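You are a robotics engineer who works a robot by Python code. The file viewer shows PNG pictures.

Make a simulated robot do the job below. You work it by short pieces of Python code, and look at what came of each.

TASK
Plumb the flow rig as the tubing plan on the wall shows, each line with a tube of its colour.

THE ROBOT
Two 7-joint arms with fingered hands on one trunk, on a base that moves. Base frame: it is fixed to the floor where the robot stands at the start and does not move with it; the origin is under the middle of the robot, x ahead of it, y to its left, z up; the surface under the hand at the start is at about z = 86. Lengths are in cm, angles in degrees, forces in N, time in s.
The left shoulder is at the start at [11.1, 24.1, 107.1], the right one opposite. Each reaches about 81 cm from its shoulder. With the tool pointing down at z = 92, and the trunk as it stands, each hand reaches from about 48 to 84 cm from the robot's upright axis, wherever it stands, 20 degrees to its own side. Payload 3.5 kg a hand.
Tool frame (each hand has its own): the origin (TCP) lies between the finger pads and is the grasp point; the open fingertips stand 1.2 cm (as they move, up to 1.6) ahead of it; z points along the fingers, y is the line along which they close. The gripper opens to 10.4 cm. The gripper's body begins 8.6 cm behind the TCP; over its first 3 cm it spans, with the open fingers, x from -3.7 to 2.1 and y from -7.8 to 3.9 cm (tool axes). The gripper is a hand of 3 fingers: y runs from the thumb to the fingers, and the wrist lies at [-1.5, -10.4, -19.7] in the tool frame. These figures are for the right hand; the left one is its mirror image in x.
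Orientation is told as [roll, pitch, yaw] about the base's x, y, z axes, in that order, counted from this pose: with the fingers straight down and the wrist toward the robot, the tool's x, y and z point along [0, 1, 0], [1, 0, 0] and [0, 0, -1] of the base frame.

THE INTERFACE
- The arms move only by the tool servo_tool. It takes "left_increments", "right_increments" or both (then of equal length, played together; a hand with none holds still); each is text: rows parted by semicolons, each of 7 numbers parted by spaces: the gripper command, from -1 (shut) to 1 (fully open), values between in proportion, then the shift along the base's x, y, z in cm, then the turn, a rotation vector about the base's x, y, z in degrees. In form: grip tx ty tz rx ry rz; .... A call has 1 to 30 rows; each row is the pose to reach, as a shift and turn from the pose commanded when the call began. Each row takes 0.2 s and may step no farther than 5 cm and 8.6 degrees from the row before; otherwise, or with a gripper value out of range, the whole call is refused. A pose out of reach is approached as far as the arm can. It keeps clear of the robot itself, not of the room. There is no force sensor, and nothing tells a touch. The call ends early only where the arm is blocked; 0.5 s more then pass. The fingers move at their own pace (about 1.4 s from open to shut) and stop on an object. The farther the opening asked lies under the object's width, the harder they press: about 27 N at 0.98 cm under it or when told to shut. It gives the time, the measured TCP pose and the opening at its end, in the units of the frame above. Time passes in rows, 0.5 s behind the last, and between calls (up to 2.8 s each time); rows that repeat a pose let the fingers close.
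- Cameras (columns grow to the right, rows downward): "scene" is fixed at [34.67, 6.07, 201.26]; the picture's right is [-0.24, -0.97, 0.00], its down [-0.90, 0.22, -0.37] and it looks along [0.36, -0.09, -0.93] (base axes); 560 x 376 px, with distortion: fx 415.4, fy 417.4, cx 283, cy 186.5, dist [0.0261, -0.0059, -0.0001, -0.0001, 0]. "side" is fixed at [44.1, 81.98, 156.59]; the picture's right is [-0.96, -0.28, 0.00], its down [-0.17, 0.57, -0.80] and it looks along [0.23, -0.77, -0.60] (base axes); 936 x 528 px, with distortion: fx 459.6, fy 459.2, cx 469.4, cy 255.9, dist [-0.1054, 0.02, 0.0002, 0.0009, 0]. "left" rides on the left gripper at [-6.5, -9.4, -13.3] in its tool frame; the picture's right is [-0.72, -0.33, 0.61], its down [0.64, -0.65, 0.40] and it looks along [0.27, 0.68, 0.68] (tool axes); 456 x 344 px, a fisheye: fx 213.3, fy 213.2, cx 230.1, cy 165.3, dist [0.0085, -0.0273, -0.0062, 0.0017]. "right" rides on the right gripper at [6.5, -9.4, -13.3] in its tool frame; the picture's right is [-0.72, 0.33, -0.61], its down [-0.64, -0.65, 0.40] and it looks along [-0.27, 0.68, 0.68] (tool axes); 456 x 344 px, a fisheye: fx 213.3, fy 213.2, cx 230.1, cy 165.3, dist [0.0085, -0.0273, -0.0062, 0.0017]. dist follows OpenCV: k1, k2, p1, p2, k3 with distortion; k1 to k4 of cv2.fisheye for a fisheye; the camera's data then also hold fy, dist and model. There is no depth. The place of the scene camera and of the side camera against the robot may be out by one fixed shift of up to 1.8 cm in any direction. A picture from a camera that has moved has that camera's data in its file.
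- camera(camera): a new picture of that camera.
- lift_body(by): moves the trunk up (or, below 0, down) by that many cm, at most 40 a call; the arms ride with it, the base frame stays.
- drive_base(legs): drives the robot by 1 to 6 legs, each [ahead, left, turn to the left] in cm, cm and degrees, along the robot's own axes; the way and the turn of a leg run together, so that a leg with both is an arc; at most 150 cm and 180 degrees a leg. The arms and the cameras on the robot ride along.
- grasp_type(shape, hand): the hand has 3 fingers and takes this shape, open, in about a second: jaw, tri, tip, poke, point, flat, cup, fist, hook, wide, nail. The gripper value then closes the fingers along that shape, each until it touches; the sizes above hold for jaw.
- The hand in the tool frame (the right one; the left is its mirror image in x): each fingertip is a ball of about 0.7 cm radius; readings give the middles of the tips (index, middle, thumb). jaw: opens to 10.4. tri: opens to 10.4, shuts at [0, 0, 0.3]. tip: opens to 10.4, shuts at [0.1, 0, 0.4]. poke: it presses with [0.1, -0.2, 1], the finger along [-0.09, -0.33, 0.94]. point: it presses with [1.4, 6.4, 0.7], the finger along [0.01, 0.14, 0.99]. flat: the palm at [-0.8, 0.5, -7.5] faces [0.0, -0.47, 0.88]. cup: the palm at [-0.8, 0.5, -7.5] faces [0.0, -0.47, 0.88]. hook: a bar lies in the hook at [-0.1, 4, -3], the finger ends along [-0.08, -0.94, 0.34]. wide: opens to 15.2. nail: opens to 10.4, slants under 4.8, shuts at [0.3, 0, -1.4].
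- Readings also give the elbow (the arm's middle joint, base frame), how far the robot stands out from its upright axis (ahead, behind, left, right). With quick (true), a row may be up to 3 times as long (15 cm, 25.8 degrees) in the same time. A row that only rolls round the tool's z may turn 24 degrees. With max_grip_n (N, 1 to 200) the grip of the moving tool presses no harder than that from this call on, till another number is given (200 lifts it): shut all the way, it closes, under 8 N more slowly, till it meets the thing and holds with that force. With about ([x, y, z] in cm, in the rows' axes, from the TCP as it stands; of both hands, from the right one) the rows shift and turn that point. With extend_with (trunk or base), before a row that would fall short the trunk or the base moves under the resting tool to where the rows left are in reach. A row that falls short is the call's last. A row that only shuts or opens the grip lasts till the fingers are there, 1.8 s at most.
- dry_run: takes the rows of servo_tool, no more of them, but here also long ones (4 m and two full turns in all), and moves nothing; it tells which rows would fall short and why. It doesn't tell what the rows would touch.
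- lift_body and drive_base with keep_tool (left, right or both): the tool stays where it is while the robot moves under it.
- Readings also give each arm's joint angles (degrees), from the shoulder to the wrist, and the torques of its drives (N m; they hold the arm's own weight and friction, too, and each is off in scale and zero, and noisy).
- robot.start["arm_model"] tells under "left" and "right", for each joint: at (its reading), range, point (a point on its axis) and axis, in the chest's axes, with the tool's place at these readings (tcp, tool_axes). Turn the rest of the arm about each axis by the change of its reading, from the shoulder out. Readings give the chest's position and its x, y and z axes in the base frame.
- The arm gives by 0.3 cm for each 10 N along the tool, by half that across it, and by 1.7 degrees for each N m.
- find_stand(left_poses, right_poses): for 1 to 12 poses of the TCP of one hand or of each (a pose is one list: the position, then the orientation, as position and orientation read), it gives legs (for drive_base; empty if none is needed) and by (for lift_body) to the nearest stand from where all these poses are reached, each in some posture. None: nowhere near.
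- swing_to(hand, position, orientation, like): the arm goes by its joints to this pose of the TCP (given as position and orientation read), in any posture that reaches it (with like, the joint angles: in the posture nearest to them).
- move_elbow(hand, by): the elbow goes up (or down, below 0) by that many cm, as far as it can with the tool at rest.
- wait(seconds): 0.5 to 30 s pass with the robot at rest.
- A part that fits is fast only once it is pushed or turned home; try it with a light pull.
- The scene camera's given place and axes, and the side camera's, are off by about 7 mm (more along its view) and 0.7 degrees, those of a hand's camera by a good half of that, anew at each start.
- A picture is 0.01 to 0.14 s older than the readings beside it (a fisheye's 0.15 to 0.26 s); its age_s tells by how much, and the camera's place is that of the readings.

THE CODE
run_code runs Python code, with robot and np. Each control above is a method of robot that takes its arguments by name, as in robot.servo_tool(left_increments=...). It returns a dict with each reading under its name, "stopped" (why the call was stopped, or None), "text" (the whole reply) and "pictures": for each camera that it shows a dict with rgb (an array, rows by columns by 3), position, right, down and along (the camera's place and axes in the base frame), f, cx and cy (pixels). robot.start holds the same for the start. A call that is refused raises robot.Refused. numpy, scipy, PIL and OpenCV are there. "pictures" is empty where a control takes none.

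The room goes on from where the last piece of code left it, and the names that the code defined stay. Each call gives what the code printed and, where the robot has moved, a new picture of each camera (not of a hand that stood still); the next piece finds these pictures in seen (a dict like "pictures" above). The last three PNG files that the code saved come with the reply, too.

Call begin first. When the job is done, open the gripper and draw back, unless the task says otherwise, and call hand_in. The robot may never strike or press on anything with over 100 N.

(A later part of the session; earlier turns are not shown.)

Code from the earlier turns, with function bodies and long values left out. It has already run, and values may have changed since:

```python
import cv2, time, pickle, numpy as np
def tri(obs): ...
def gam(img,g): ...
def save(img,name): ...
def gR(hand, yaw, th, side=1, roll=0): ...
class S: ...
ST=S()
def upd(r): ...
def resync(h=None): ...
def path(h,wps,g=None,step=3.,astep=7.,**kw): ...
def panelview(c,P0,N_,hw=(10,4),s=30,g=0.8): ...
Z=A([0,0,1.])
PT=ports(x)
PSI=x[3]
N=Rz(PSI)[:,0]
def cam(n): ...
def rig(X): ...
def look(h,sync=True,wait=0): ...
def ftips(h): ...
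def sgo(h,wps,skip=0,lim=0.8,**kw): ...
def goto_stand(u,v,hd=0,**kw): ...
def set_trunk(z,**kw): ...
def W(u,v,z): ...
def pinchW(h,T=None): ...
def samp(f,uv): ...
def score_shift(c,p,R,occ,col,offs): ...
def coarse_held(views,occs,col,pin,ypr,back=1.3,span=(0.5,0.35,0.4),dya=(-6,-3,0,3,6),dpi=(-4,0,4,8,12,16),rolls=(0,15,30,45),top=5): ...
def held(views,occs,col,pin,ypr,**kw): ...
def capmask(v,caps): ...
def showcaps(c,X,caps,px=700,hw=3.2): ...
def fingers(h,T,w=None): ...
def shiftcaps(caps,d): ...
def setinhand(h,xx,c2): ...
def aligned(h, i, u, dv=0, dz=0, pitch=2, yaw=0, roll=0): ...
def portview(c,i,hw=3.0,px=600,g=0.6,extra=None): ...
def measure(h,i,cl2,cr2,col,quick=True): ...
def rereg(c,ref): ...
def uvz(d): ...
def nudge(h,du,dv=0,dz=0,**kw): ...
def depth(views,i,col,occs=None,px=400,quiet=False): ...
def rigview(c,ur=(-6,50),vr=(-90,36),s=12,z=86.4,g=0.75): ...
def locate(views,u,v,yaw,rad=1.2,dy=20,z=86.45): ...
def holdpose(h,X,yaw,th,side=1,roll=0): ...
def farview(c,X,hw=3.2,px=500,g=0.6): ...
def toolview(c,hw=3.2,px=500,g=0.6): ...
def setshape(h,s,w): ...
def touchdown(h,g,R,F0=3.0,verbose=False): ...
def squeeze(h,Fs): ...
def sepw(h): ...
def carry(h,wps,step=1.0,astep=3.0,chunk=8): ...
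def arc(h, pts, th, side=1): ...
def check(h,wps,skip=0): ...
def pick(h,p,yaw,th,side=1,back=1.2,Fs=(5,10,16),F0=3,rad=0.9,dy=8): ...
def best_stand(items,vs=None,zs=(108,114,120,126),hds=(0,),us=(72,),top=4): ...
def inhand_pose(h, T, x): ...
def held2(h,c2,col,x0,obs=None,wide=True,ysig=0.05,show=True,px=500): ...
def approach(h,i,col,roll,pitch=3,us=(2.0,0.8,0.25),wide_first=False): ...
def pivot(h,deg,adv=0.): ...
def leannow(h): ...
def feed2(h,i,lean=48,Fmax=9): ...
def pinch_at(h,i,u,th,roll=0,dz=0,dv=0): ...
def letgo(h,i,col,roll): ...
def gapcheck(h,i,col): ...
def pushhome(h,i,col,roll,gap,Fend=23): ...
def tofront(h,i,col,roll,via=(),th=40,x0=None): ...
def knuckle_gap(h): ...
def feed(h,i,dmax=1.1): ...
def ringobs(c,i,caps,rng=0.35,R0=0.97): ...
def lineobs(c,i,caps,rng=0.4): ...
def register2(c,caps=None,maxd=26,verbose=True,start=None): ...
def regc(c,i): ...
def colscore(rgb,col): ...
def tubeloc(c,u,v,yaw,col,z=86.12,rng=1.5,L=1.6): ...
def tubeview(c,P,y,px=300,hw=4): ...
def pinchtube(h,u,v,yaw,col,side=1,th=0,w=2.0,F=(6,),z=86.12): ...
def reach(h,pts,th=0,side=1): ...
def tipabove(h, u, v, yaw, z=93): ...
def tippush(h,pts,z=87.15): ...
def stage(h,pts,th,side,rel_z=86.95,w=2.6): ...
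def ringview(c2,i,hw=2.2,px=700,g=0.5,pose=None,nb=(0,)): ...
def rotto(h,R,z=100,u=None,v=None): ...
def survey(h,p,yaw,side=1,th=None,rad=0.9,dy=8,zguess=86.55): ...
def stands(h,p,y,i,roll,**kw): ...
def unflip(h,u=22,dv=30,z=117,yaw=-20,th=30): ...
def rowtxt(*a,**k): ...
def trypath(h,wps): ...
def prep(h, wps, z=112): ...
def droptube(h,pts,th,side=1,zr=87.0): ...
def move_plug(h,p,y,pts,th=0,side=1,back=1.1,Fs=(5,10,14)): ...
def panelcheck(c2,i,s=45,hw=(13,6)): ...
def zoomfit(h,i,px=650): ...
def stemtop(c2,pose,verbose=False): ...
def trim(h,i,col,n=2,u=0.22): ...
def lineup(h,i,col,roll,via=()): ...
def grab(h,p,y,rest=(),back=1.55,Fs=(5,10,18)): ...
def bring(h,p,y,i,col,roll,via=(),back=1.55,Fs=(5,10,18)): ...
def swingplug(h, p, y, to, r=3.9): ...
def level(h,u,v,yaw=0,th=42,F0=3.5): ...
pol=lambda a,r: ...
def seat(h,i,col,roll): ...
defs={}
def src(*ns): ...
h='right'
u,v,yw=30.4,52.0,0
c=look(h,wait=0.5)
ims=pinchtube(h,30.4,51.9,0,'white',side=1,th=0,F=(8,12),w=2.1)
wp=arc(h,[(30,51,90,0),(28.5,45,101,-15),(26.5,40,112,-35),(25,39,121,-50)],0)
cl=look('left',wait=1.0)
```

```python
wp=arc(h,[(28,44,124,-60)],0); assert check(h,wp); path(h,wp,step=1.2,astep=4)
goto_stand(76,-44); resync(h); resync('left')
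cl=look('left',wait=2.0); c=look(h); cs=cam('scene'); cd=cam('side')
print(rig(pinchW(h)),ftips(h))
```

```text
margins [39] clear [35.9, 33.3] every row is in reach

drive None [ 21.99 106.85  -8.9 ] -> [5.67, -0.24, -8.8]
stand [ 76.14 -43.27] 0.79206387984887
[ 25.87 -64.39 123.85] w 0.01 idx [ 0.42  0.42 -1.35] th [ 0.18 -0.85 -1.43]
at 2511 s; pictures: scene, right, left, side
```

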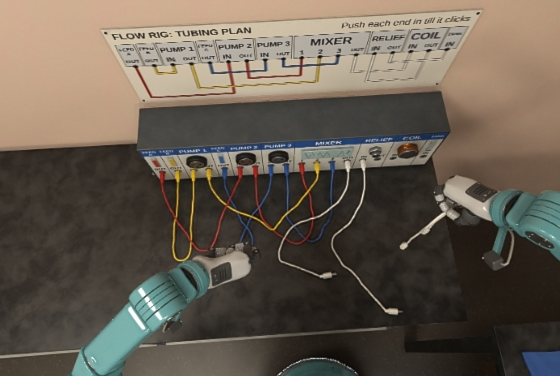

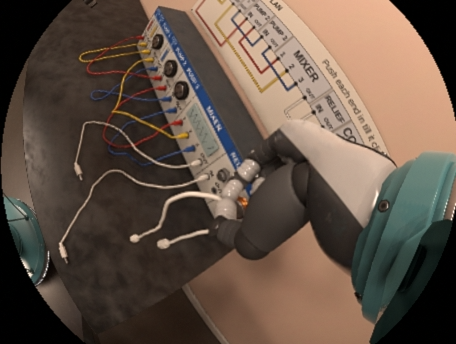

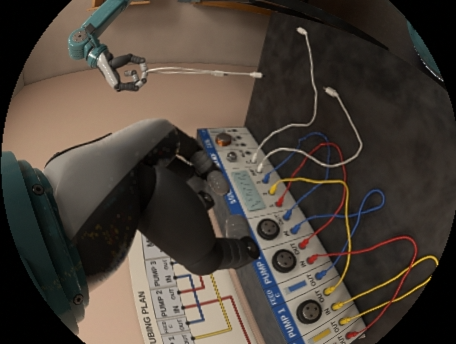

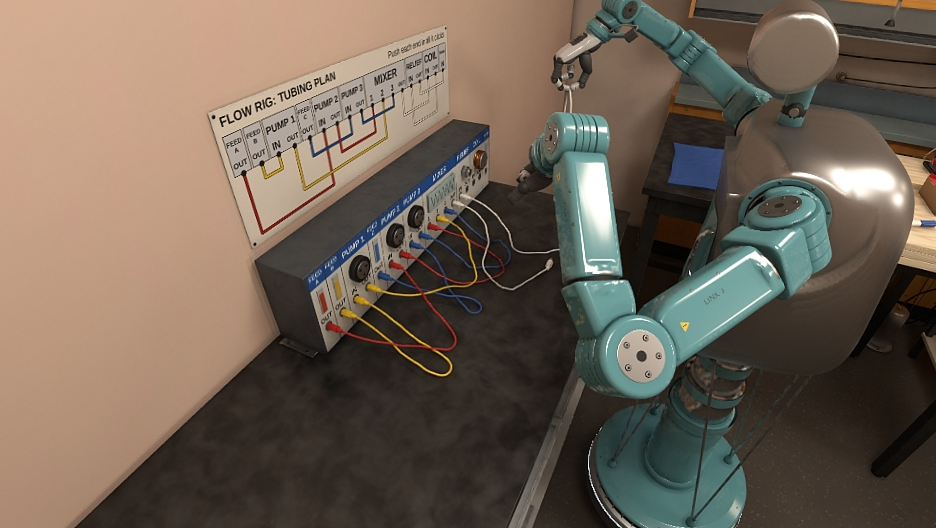

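```python
src('tri','ray')
for nm,pl,pr,ps in [('long',(257,75),(135,238),(404,246)),('short',(219,73),(163,244),(425,231))]:
    try:
        print(nm,rig(tri([cl,c,cs],[pl,pr,ps])[0]))
    except Exception as e: print(e)
```

```text
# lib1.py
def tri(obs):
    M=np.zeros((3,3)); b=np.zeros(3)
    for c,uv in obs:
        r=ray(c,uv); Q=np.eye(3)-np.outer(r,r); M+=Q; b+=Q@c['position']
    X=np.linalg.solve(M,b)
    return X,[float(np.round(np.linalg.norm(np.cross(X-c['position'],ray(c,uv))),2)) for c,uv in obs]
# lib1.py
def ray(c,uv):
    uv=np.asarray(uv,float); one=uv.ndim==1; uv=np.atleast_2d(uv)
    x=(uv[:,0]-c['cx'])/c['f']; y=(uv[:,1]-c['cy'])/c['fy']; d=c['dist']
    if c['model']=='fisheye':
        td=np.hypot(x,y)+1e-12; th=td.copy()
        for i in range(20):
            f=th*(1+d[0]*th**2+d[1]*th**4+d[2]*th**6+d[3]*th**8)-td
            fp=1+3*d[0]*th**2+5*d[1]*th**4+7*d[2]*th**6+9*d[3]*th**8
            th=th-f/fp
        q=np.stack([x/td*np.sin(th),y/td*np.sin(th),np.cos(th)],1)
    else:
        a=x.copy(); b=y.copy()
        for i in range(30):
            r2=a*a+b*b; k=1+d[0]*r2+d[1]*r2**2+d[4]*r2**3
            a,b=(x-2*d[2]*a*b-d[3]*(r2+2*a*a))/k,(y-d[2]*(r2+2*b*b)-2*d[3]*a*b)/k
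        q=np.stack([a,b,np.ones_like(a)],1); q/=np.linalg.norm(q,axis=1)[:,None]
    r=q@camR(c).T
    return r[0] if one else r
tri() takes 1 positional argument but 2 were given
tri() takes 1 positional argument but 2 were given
at 2511 s; pictures: none, as the robot has not moved
```

```python
for nm,pl,pr,ps in [('long',(257,75),(135,238),(404,246)),('short',(219,73),(163,244),(425,231))]:
    X,e=tri(list(zip([cl,c,cs],[pl,pr,ps]))); print(nm,rig(X),e)
src('gR')
```

```text
long [ 26.11 -63.89  94.26] [0.06, 0.23, 0.29]
short [ 25.15 -66.49 104.21] [0.15, 0.31, 0.43]
(hand, yaw, th, side=1, roll=0)
# lib3.py
at 2511 s; pictures: none, as the robot has not moved
```

```python
pts=[(19,-61,122,-60),(12,-60.5,120,-60),(12,-60.5,117,-60),(15,-62,113.5,-60),(22,-68,109.5,-70),(23.5,-69.5,107,-75),(28,-70,102,-80),(34,-69.5,95,-85),(38.5,-68.5,88.5,-90)]
wp=arc(h,pts,0); print(check(h,wp))
```

```text
margins [46, 47, 51, 52, 37, 32, 19, 8, 5] clear [32.4, 0.1] every row is in reach

True
at 2511 s; pictures: scene, side
```

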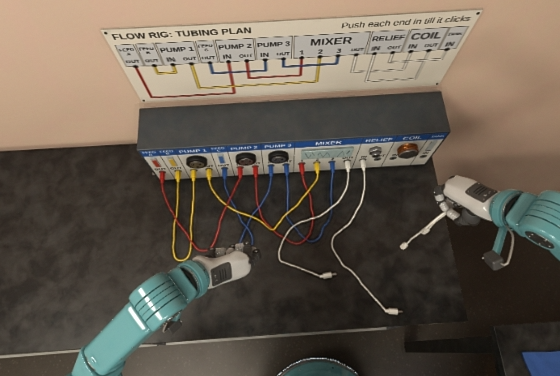

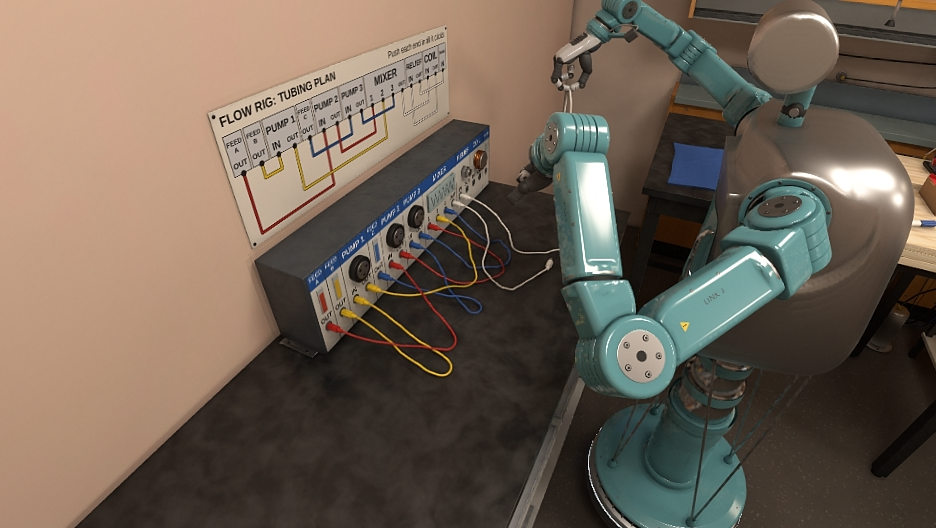

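```python
pts=[(19,-61,122,-60),(12,-60.5,120,-60),(12,-60.5,117,-60),(15,-62,113.5,-60),(22,-68,109.5,-65),(23.5,-69.5,107,-65),(28,-70,102,-65),(34,-69.5,95,-65),(38.5,-68.5,88.5,-65)]
wp=arc(h,pts,0); assert check(h,wp)
path(h,wp[:2],step=1.0,astep=4); upd(robot.wait(seconds=1.5)); path(h,wp[2:5],step=0.8,astep=4); c=look(h,sync=False,wait=1.0); cl=look('left')
save(np.hstack([rigview(c,(0,48),(-82,-40),12),rigview(cl,(0,48),(-82,-40),12)]),'b.png')
```

```text
margins [46, 47, 51, 52, 39, 35, 24, 13, 9] clear [32.4, 0.1] every row is in reach
at 2526 s; pictures: scene, right, side, b.png
```

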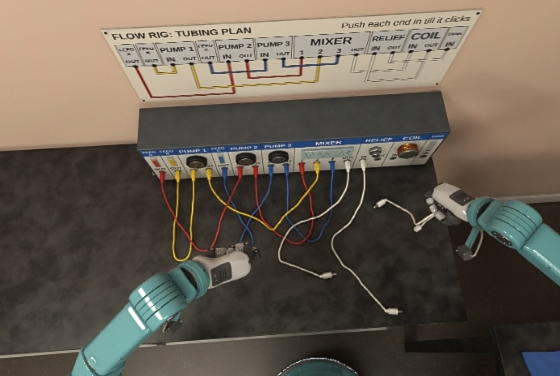

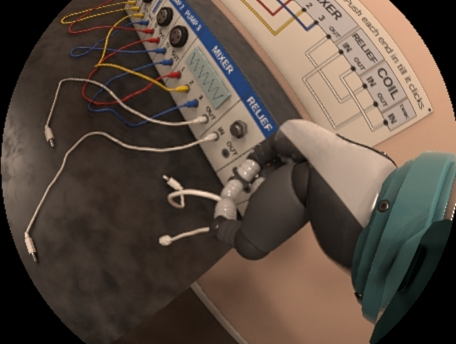

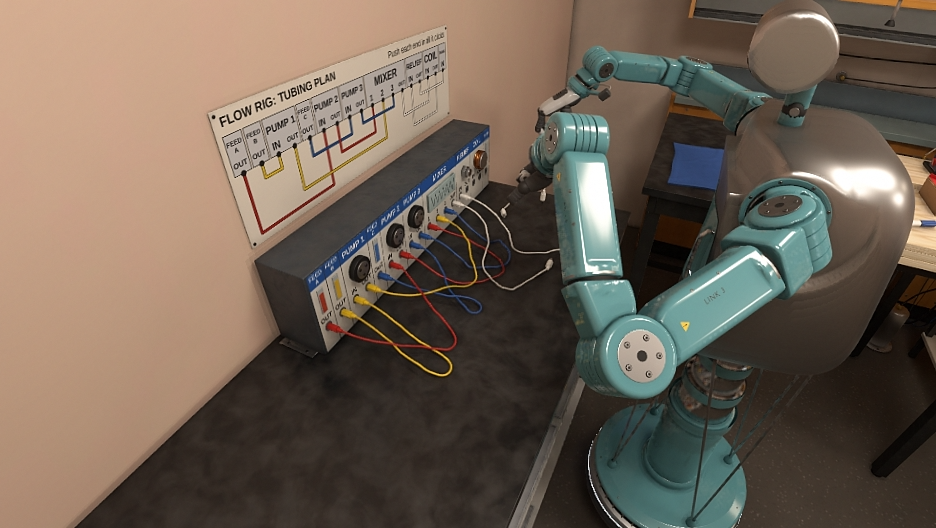

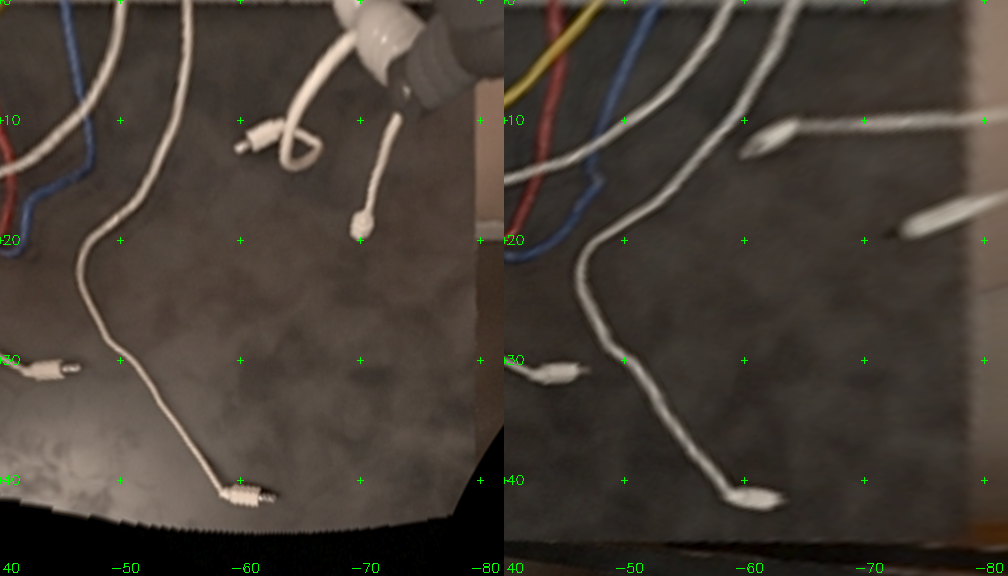

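```python
wp=arc(h,[(24,-65,110,-65),(30,-61,110,-65)],0); assert check(h,wp)
path(h,wp,step=0.8,astep=4); c=look(h,sync=False,wait=1.0); cl=look('left')
save(np.hstack([rigview(c,(0,48),(-82,-40),12),rigview(cl,(0,48),(-82,-40),12)]),'b.png')
```

```text
margins [33, 18] clear [31.3, 16.2] every row is in reach
at 2531 s; pictures: scene, right, side, b.png
```

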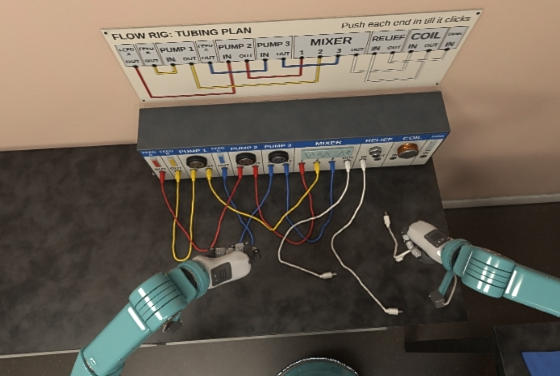

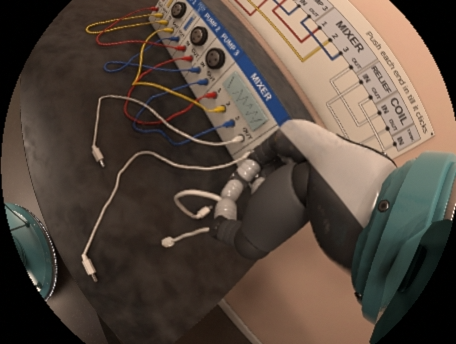

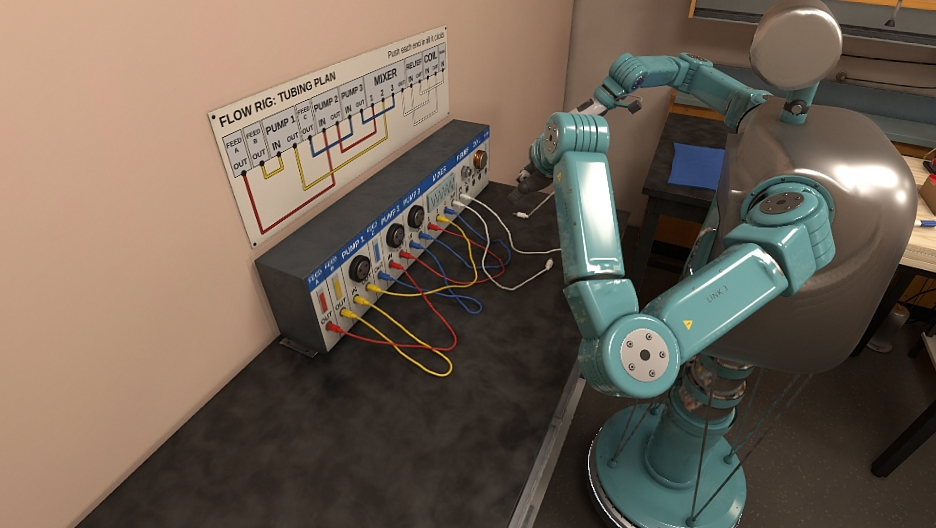

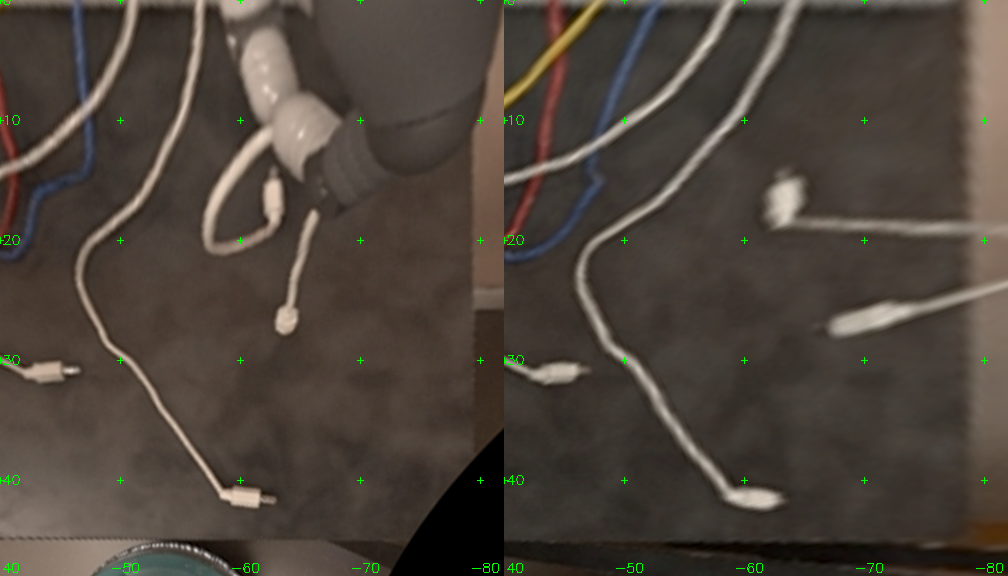

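```python
pts=[(26,-70.5,110,-65),(26,-71,107.3,-65),(29,-70.5,104,-65),(34,-69,98.5,-65),(38,-68,92,-60),(39,-67.5,88.5,-60)]
c=droptube(h,pts,0)
sgo(h,[(W(24,-66,103),gR(h,PSI-20,12))]); c=look(h,wait=0.5); save(rigview(c,(0,48),(-82,-28),14),'b.png')
```

```text
margins [31, 30, 22, 11, 9, 11] clear [32.7, 0.1] every row is in reach
at 2549 s; pictures: scene, right, side, b.png
```

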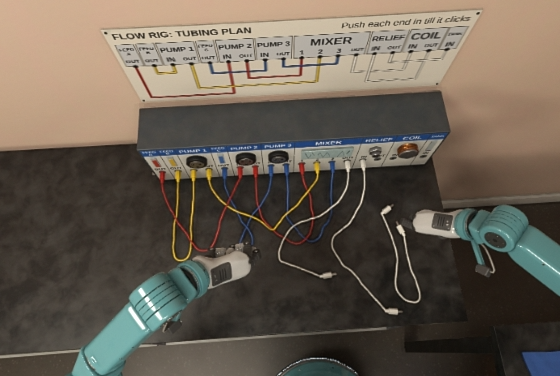

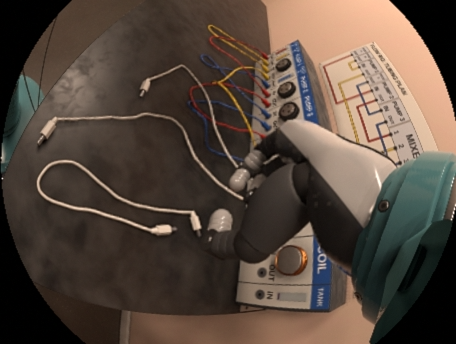

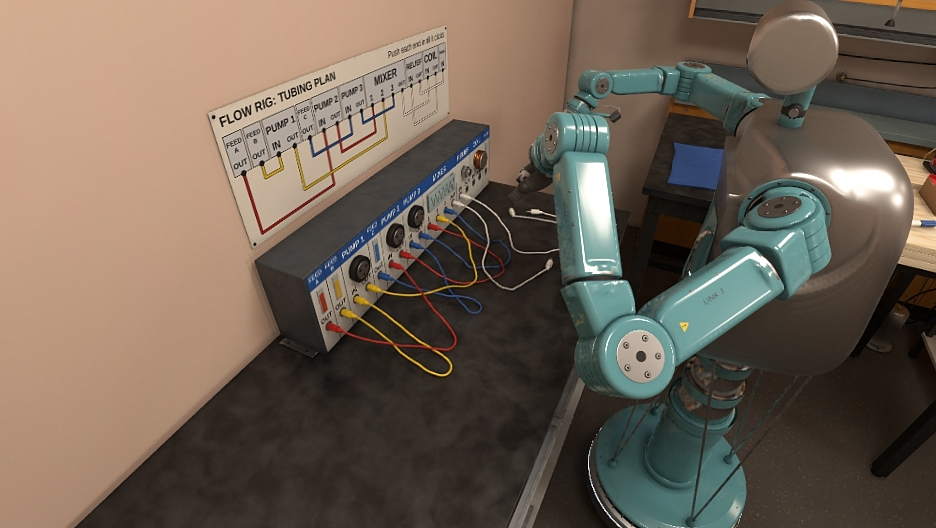

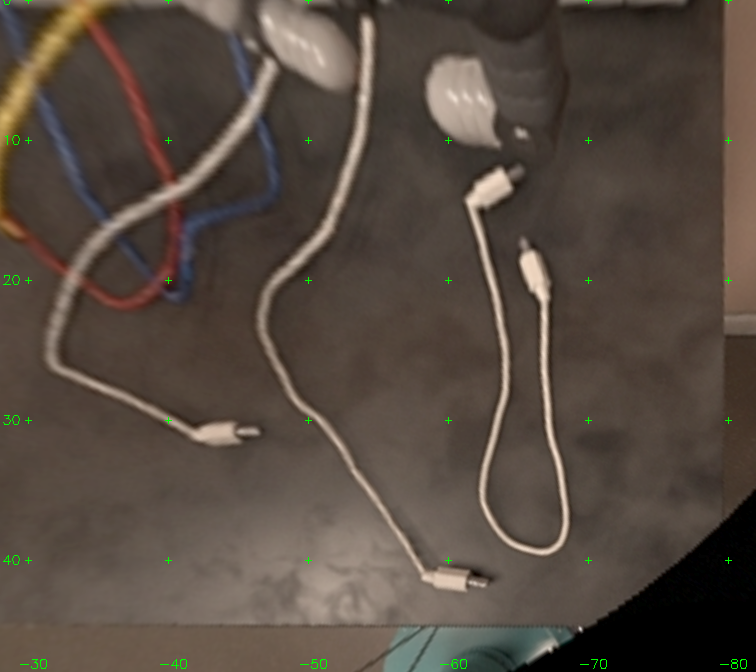

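```python
c=tipabove(h,23,-65.3,0); save(rigview(c,(8,32),(-78,-56),28,z=86.2),'b.png')
```

```text
at 2561 s; pictures: scene, right, side, b.png
```

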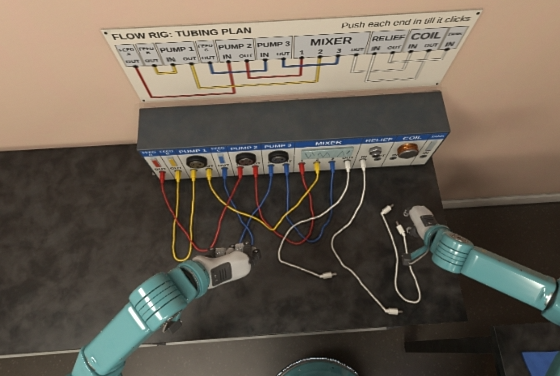

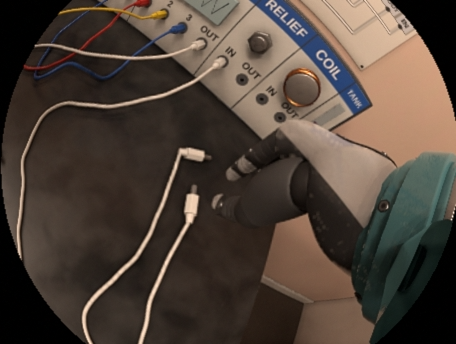

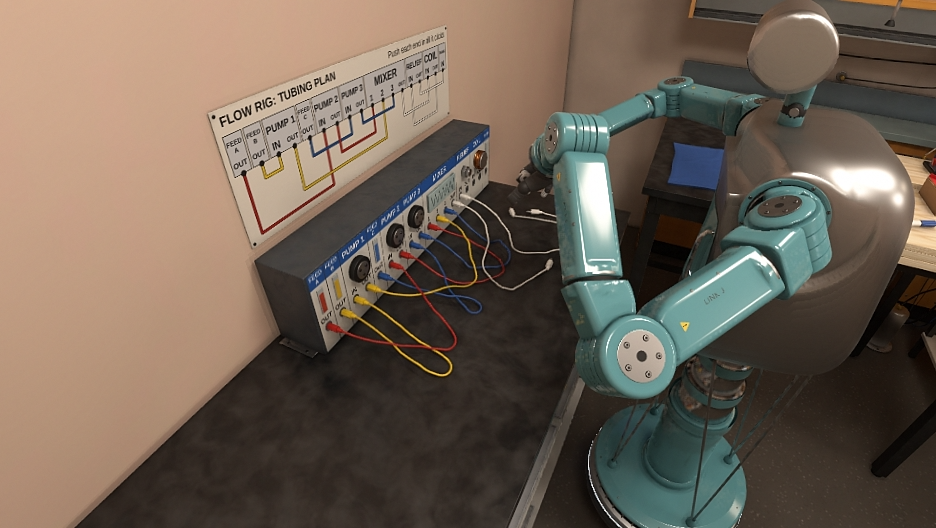

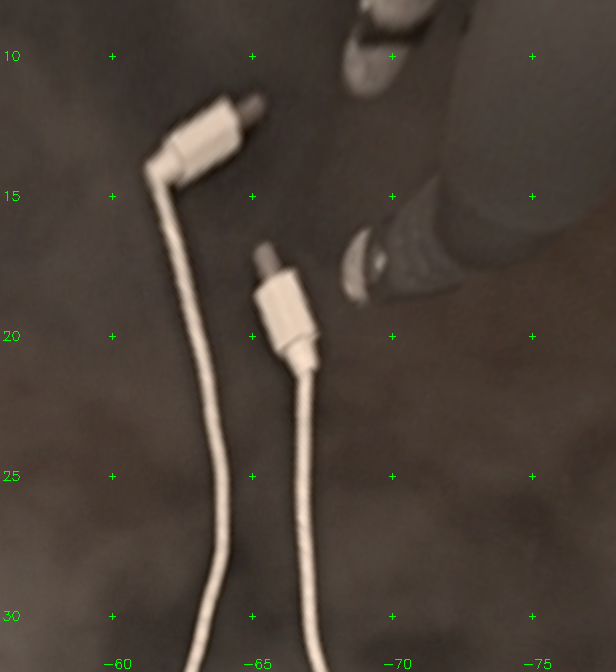

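```python
ims=tippush(h,[(20.9,-64.8),(20.9,-68),(21.8,-71.5),(22.8,-74.0)],z=87.05); save(np.hstack(ims),'a.png')
sgo(h,[(W(22,-68,103),gR(h,PSI-20,12))]); c=look(h,wait=0.5); save(rigview(c,(0,48),(-82,-28),14),'b.png')
```

```text
at 2575 s; pictures: scene, right, side, a.png, b.png
```

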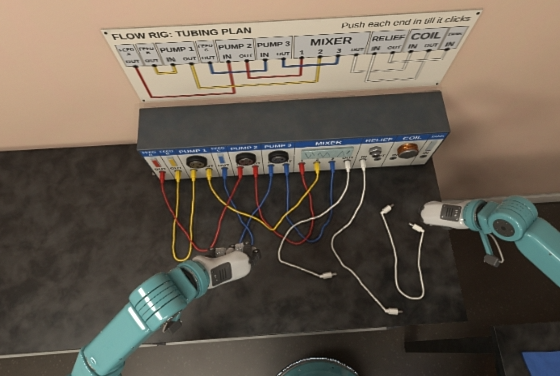

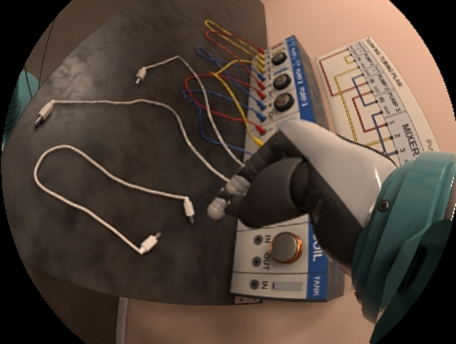

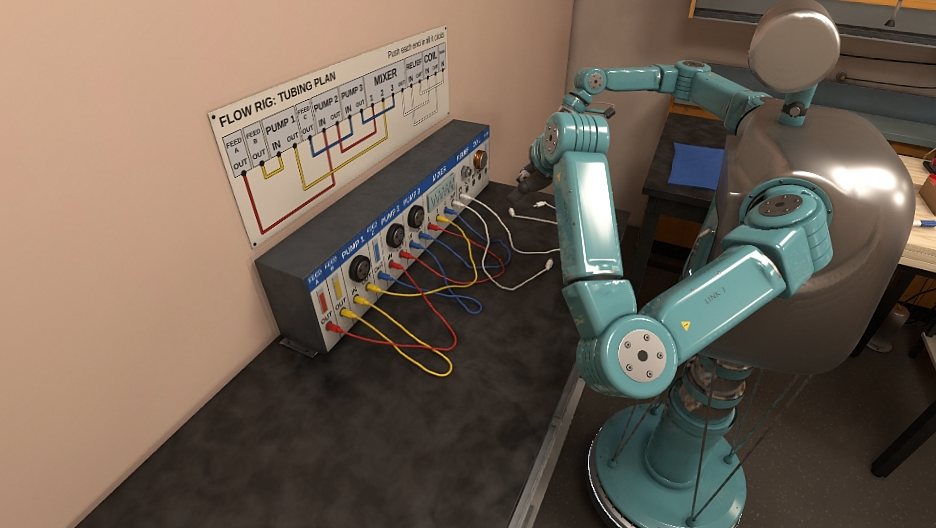

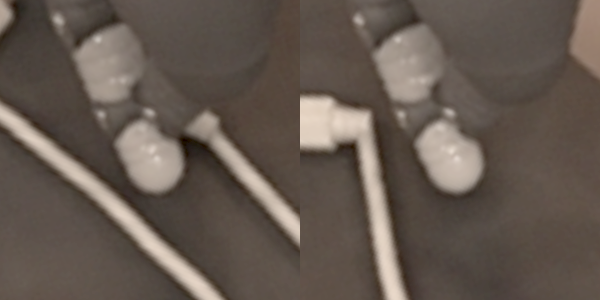

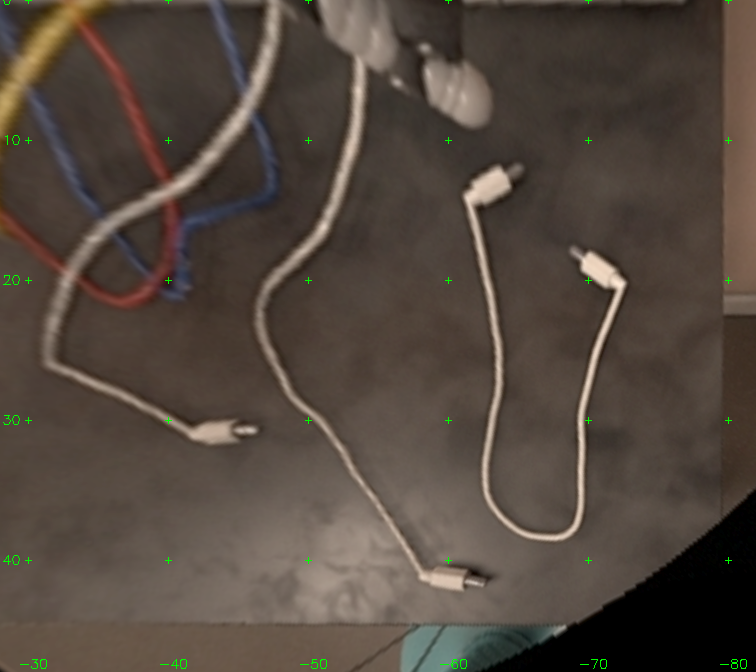

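```python
p,y=locate([c],12.8,-64,-58); i=14
b=stands(h,p,y,i,9,vs=(-49,-46,-43,-40,-37),zs=(112,115,118,121),us=(72,))
```

```text
plug [ 12.72 -64.02] -57.9 [7.21, 65.1, 70.9]
now [50, -99, 21, 47]
[(36, 72, -46, 0, 118), (36, 72, -49, 0, 118), (35, 72, -49, 0, 115), (34, 72, -43, 0, 118)]
at 2575 s; pictures: none, as the robot has not moved
```

```python
setshape(h,'nail',2.4)
goto_stand(72,-46); set_trunk(117.5); resync(h); resync('left')
bring(h,p,y,i,'white',9,via=[holdpose(h,W(12,-62.5,91.5),PSI-30,42,1,3)])
```

```text
drive None [ 5.66 -0.27 -8.8 ] -> [9.41, -3.76, -8.7]
stand [ 71.86 -46.12] 0.8920638798488714
lift None [14.74, -4.5, 117.89] [0.9769, -0.1505, -0.1515] [-26.9, 48.5]
survey [ 64.64 -31.33  86.68 -68.04   0.97] moved [-0.1  -0.06  0.13] inl 149 190
touch dz -0.20 at [ 0.07 -0.1   0.05] F [-0.28 -0.55  3.18] w 2.46 idx [ 0.22  1.97 -1.39] th [ 0.11 -2.07 -1.52]
squeezed (5, 10, 18) w 0.93 idx [ 0.95  0.97 -1.51] th [ 0.24 -1.17 -1.44]
margins [37, 58] clear [26.5, 2.0] every row is in reach

inhand [ 1.49 -0.2  -0.08 -1.68 35.62 17.51] scores [14.9 13.3 12.9 12.4 12.2] inl 26 34 tip(tool) [-2.13 -0.29  0.35] sd [0.28 0.05 0.24]
w 0.82 idx [ 0.18  1.08 -1.45] th [ 0.2  -1.26 -1.49] tip [ 4.43 -0.38  0.26] ports 4
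 u 2.0 tip [ 2.17  0.15 -0.08] ports 4 shift [ 0.05  0.04 -0.08] x [ 1.41 -0.2  -0.13 -0.77 38.02 18.36]
 u 0.8 tip [ 0.82  0.01 -0.2 ] ports 5 shift [-0.12 -0.07 -0.07] x [ 1.43 -0.2  -0.11 -0.23 39.73 19.65]
 u 0.25 tip [ 0.23 -0.03  0.03] ports 6 shift [-0.02 -0.1  -0.06] x [ 1.4  -0.2  -0.15 -0.87 39.38 26.91]
   stem edge [ 0.02  0.01 -0.02 -0.05] e [-0.04  0.4   0.92]
  trim tip [ 0.23 -0.04  0.03]
knuckle 1.43 lean 43 [76.9, 36.5, -74.5, 67.1, 111.3, -32.4, -95.2]
at 2610 s; pictures: scene, right, left, side, b.png, a.png
```

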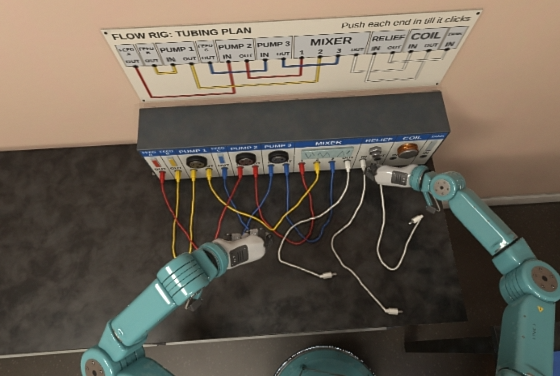

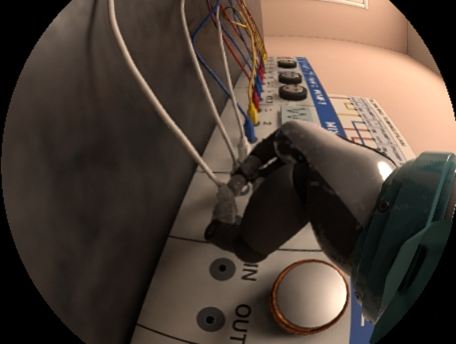

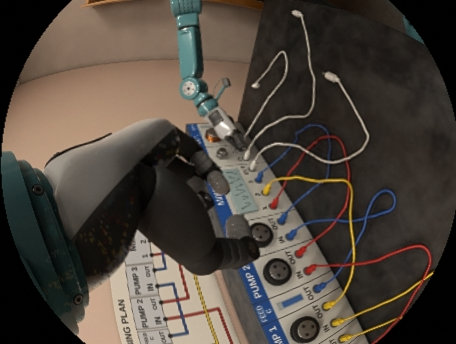

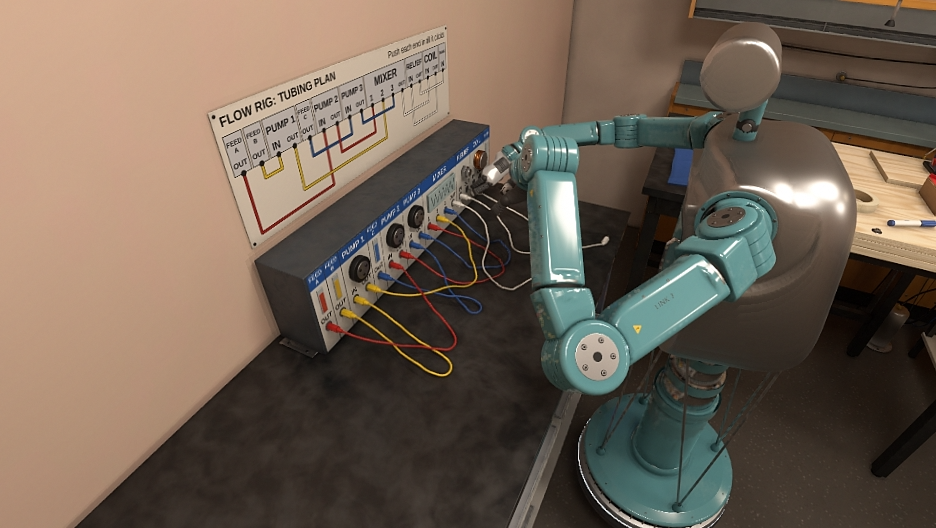

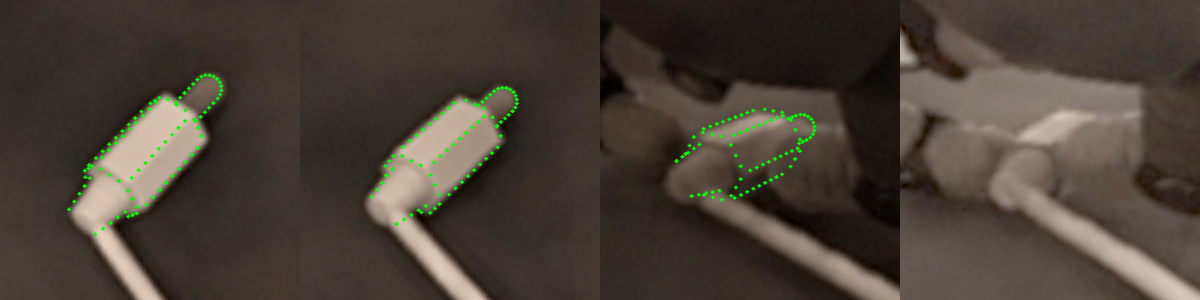

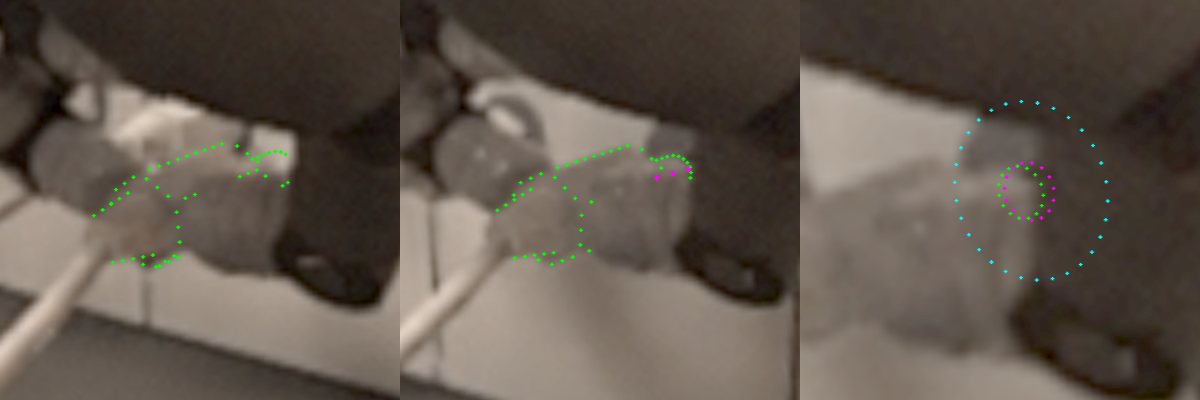

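```python
src('knuckle_gap','envclear','fingers','panelcheck','zoomfit','pinch_at','gapcheck','regc','register2')
```

```text
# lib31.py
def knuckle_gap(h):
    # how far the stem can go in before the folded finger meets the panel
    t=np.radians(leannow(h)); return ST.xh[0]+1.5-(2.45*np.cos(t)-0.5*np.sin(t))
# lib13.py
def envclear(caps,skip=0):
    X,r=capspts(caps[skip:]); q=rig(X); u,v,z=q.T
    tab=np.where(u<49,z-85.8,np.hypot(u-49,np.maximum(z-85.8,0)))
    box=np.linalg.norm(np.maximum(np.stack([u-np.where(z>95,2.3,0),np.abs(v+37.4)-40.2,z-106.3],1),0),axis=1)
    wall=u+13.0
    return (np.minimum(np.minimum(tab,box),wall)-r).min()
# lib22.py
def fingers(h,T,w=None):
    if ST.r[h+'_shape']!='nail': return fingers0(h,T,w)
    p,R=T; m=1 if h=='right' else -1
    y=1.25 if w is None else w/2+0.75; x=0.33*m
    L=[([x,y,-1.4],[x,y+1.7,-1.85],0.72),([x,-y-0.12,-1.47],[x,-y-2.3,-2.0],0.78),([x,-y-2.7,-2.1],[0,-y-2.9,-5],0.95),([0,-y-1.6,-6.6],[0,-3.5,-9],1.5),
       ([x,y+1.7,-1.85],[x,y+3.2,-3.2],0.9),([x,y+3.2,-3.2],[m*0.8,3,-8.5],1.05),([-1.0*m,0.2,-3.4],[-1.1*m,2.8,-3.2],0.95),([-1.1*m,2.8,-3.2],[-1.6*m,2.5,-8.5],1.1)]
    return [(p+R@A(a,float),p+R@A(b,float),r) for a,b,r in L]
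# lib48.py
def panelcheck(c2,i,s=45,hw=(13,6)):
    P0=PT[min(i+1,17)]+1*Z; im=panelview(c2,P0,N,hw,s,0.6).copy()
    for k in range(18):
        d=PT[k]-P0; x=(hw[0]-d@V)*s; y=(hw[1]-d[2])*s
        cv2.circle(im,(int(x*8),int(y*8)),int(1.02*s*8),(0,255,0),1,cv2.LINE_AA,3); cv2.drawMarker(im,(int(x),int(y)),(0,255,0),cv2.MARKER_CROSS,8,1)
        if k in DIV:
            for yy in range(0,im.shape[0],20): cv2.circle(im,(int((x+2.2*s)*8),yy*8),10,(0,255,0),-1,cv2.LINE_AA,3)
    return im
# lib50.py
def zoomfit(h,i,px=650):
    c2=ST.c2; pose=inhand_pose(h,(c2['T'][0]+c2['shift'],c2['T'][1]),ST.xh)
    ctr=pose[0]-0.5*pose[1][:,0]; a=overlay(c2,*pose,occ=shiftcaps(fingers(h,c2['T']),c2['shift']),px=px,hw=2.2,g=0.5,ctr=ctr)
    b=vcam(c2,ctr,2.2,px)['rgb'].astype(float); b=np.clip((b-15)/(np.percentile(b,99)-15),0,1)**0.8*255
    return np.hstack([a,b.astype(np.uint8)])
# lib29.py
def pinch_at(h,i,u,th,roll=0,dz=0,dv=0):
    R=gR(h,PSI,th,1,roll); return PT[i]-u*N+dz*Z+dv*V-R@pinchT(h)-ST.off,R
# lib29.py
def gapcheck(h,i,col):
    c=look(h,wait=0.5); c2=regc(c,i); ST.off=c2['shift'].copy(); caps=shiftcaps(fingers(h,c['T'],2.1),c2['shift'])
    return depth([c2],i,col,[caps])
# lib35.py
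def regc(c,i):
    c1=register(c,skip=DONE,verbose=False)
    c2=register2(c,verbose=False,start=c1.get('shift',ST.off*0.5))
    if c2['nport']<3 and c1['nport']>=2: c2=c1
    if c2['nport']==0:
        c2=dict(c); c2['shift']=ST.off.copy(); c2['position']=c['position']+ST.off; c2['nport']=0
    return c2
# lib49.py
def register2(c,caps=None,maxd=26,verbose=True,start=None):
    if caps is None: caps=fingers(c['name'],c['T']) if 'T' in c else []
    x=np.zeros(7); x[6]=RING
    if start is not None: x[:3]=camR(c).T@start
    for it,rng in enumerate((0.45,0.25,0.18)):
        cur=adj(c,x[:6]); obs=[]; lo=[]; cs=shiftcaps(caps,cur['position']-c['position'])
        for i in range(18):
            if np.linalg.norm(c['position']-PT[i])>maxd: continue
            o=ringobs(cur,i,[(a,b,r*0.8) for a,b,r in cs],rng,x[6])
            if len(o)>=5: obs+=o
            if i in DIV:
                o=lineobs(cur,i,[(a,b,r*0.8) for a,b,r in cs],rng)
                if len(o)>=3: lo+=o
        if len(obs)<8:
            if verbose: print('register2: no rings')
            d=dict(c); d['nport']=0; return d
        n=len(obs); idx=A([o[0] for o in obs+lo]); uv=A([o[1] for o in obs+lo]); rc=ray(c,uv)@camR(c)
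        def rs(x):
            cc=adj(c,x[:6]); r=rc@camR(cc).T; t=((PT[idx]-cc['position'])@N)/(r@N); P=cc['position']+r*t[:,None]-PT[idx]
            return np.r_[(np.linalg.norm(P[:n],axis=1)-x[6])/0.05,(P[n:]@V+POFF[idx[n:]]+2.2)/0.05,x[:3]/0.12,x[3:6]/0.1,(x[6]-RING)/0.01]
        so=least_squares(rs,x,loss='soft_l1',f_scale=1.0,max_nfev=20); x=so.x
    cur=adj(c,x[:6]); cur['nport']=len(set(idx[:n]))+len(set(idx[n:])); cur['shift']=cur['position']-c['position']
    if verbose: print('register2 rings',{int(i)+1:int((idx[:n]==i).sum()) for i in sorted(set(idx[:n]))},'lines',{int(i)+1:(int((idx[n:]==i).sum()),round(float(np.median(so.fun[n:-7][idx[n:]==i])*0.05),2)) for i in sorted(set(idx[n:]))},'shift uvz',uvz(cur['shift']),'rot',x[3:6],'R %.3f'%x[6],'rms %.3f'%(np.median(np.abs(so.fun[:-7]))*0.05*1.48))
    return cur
at 2610 s; pictures: none, as the robot has not moved
```

```python
cs=cam('scene'); cd=cam('side'); cl=cam('left'); cr=ST.c2
P0=PT[15]+3*Z
ims=[panelview(cc,P0,N,(13,8),22,0.7) for cc in (cs,cd,cl,cr)]
save(np.vstack([np.hstack(ims[:2]),np.hstack(ims[2:])]),'a.png')
```

```text
at 2610 s; pictures: a.png
```

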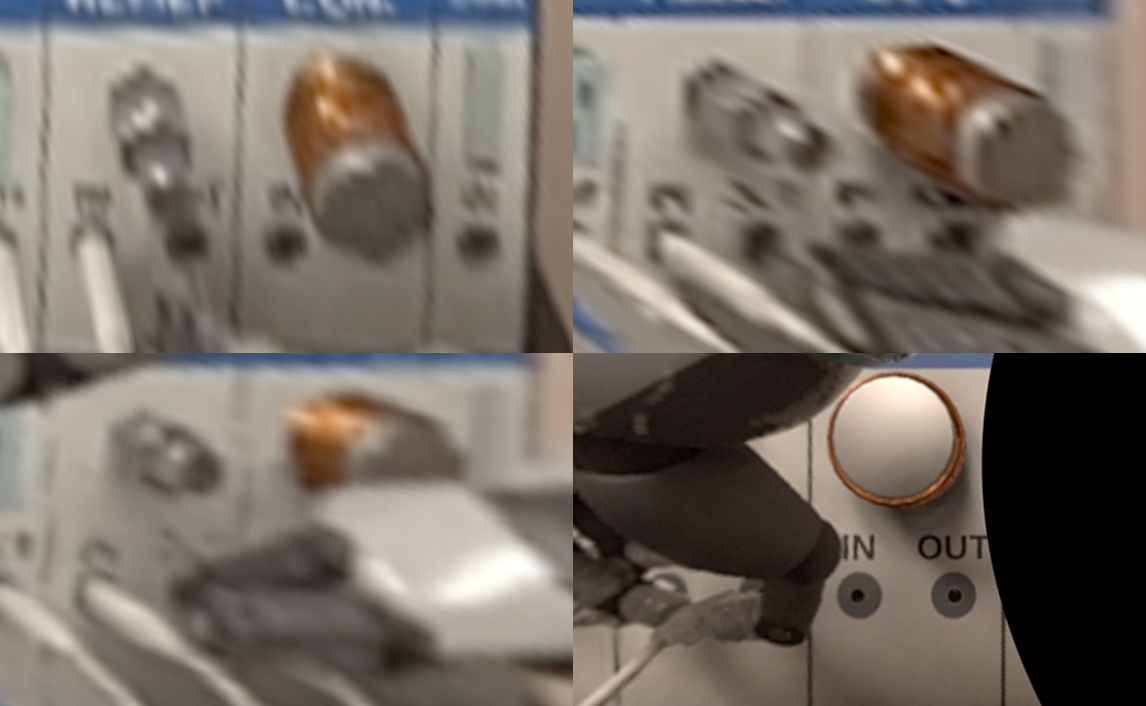

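```python
gap=seat(h,i,'white',9); print('gap',gap)
```

```text
feed [(0.05, -0.5), (0.31, -0.0), (0.46, 1.7), (0.43, 4.5), (0.49, 7.6), (0.7, 6.7), (0.76, 9.7), (1.11, 9.0)] F [-8.98 -4.56  0.17] m [ 1.26  0.01 -0.11] lean 43 w 0.87 idx [ 0.52  1.   -1.5 ] th [ 0.33 -1.32 -1.61] True
port 15 gap 0.48 roll 42 score 8 [0.32, 0.36, 0.42]
  push w 0.55 [(0.26, -0.2), (0.49, 0.3), (0.67, -0.2), (0.92, 3.3), (0.95, 7.4), (1.08, 8.8), (1.22, 11.1), (1.32, 10.8), (1.84, 11.3), (1.87, 15.8), (1.76, 20.6), (1.79, 25.5)] F [-25.47  -3.29   1.21] w 0.86 idx [ 0.41  0.96 -1.49] th [ 0.45 -1.17 -1.65]
port 15 gap -0.18 roll 36 score 14 [-0.1, -0.18, -0.16]
gap -0.18000000000000002
at 2645 s; pictures: scene, right, side, a.png
```

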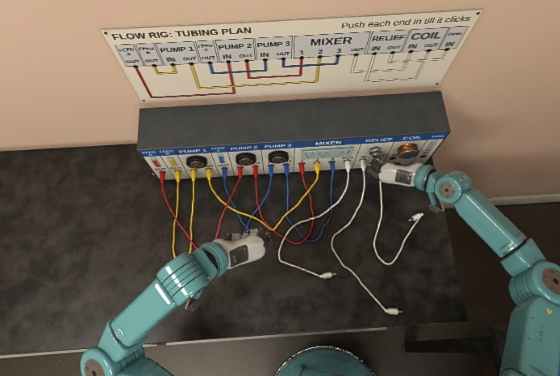

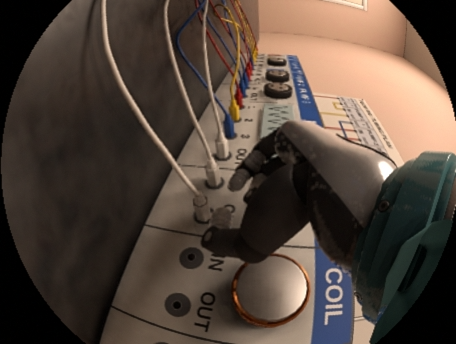

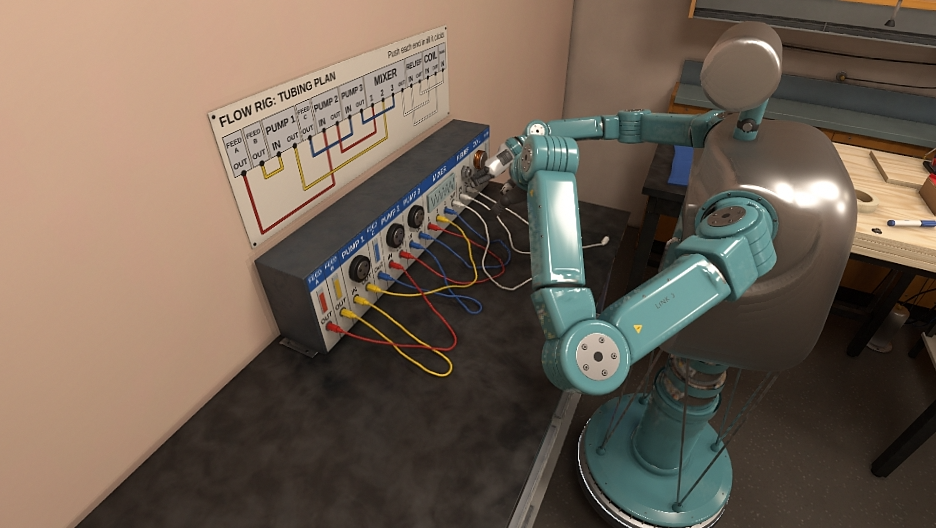

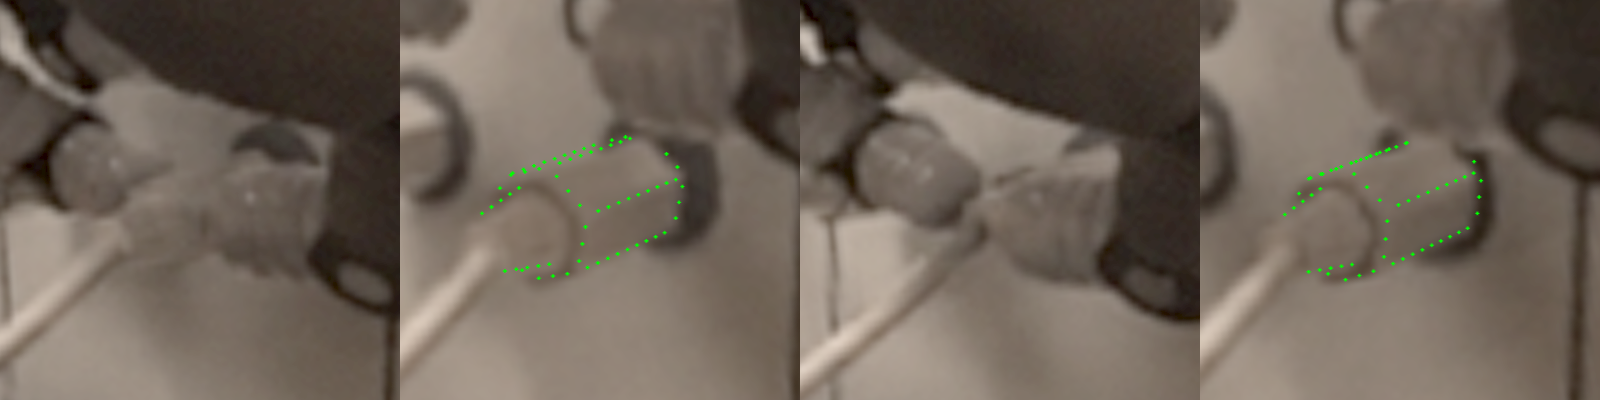

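```python
nudge(h,-6,0,5)
sgo(h,[(W(22,-66,103),gR(h,PSI-20,12))]); c=look(h,wait=0.5); save(rigview(c,(0,48),(-82,-28),14),'b.png')
```

```text
at 2648 s; pictures: scene, right, side, b.png
```

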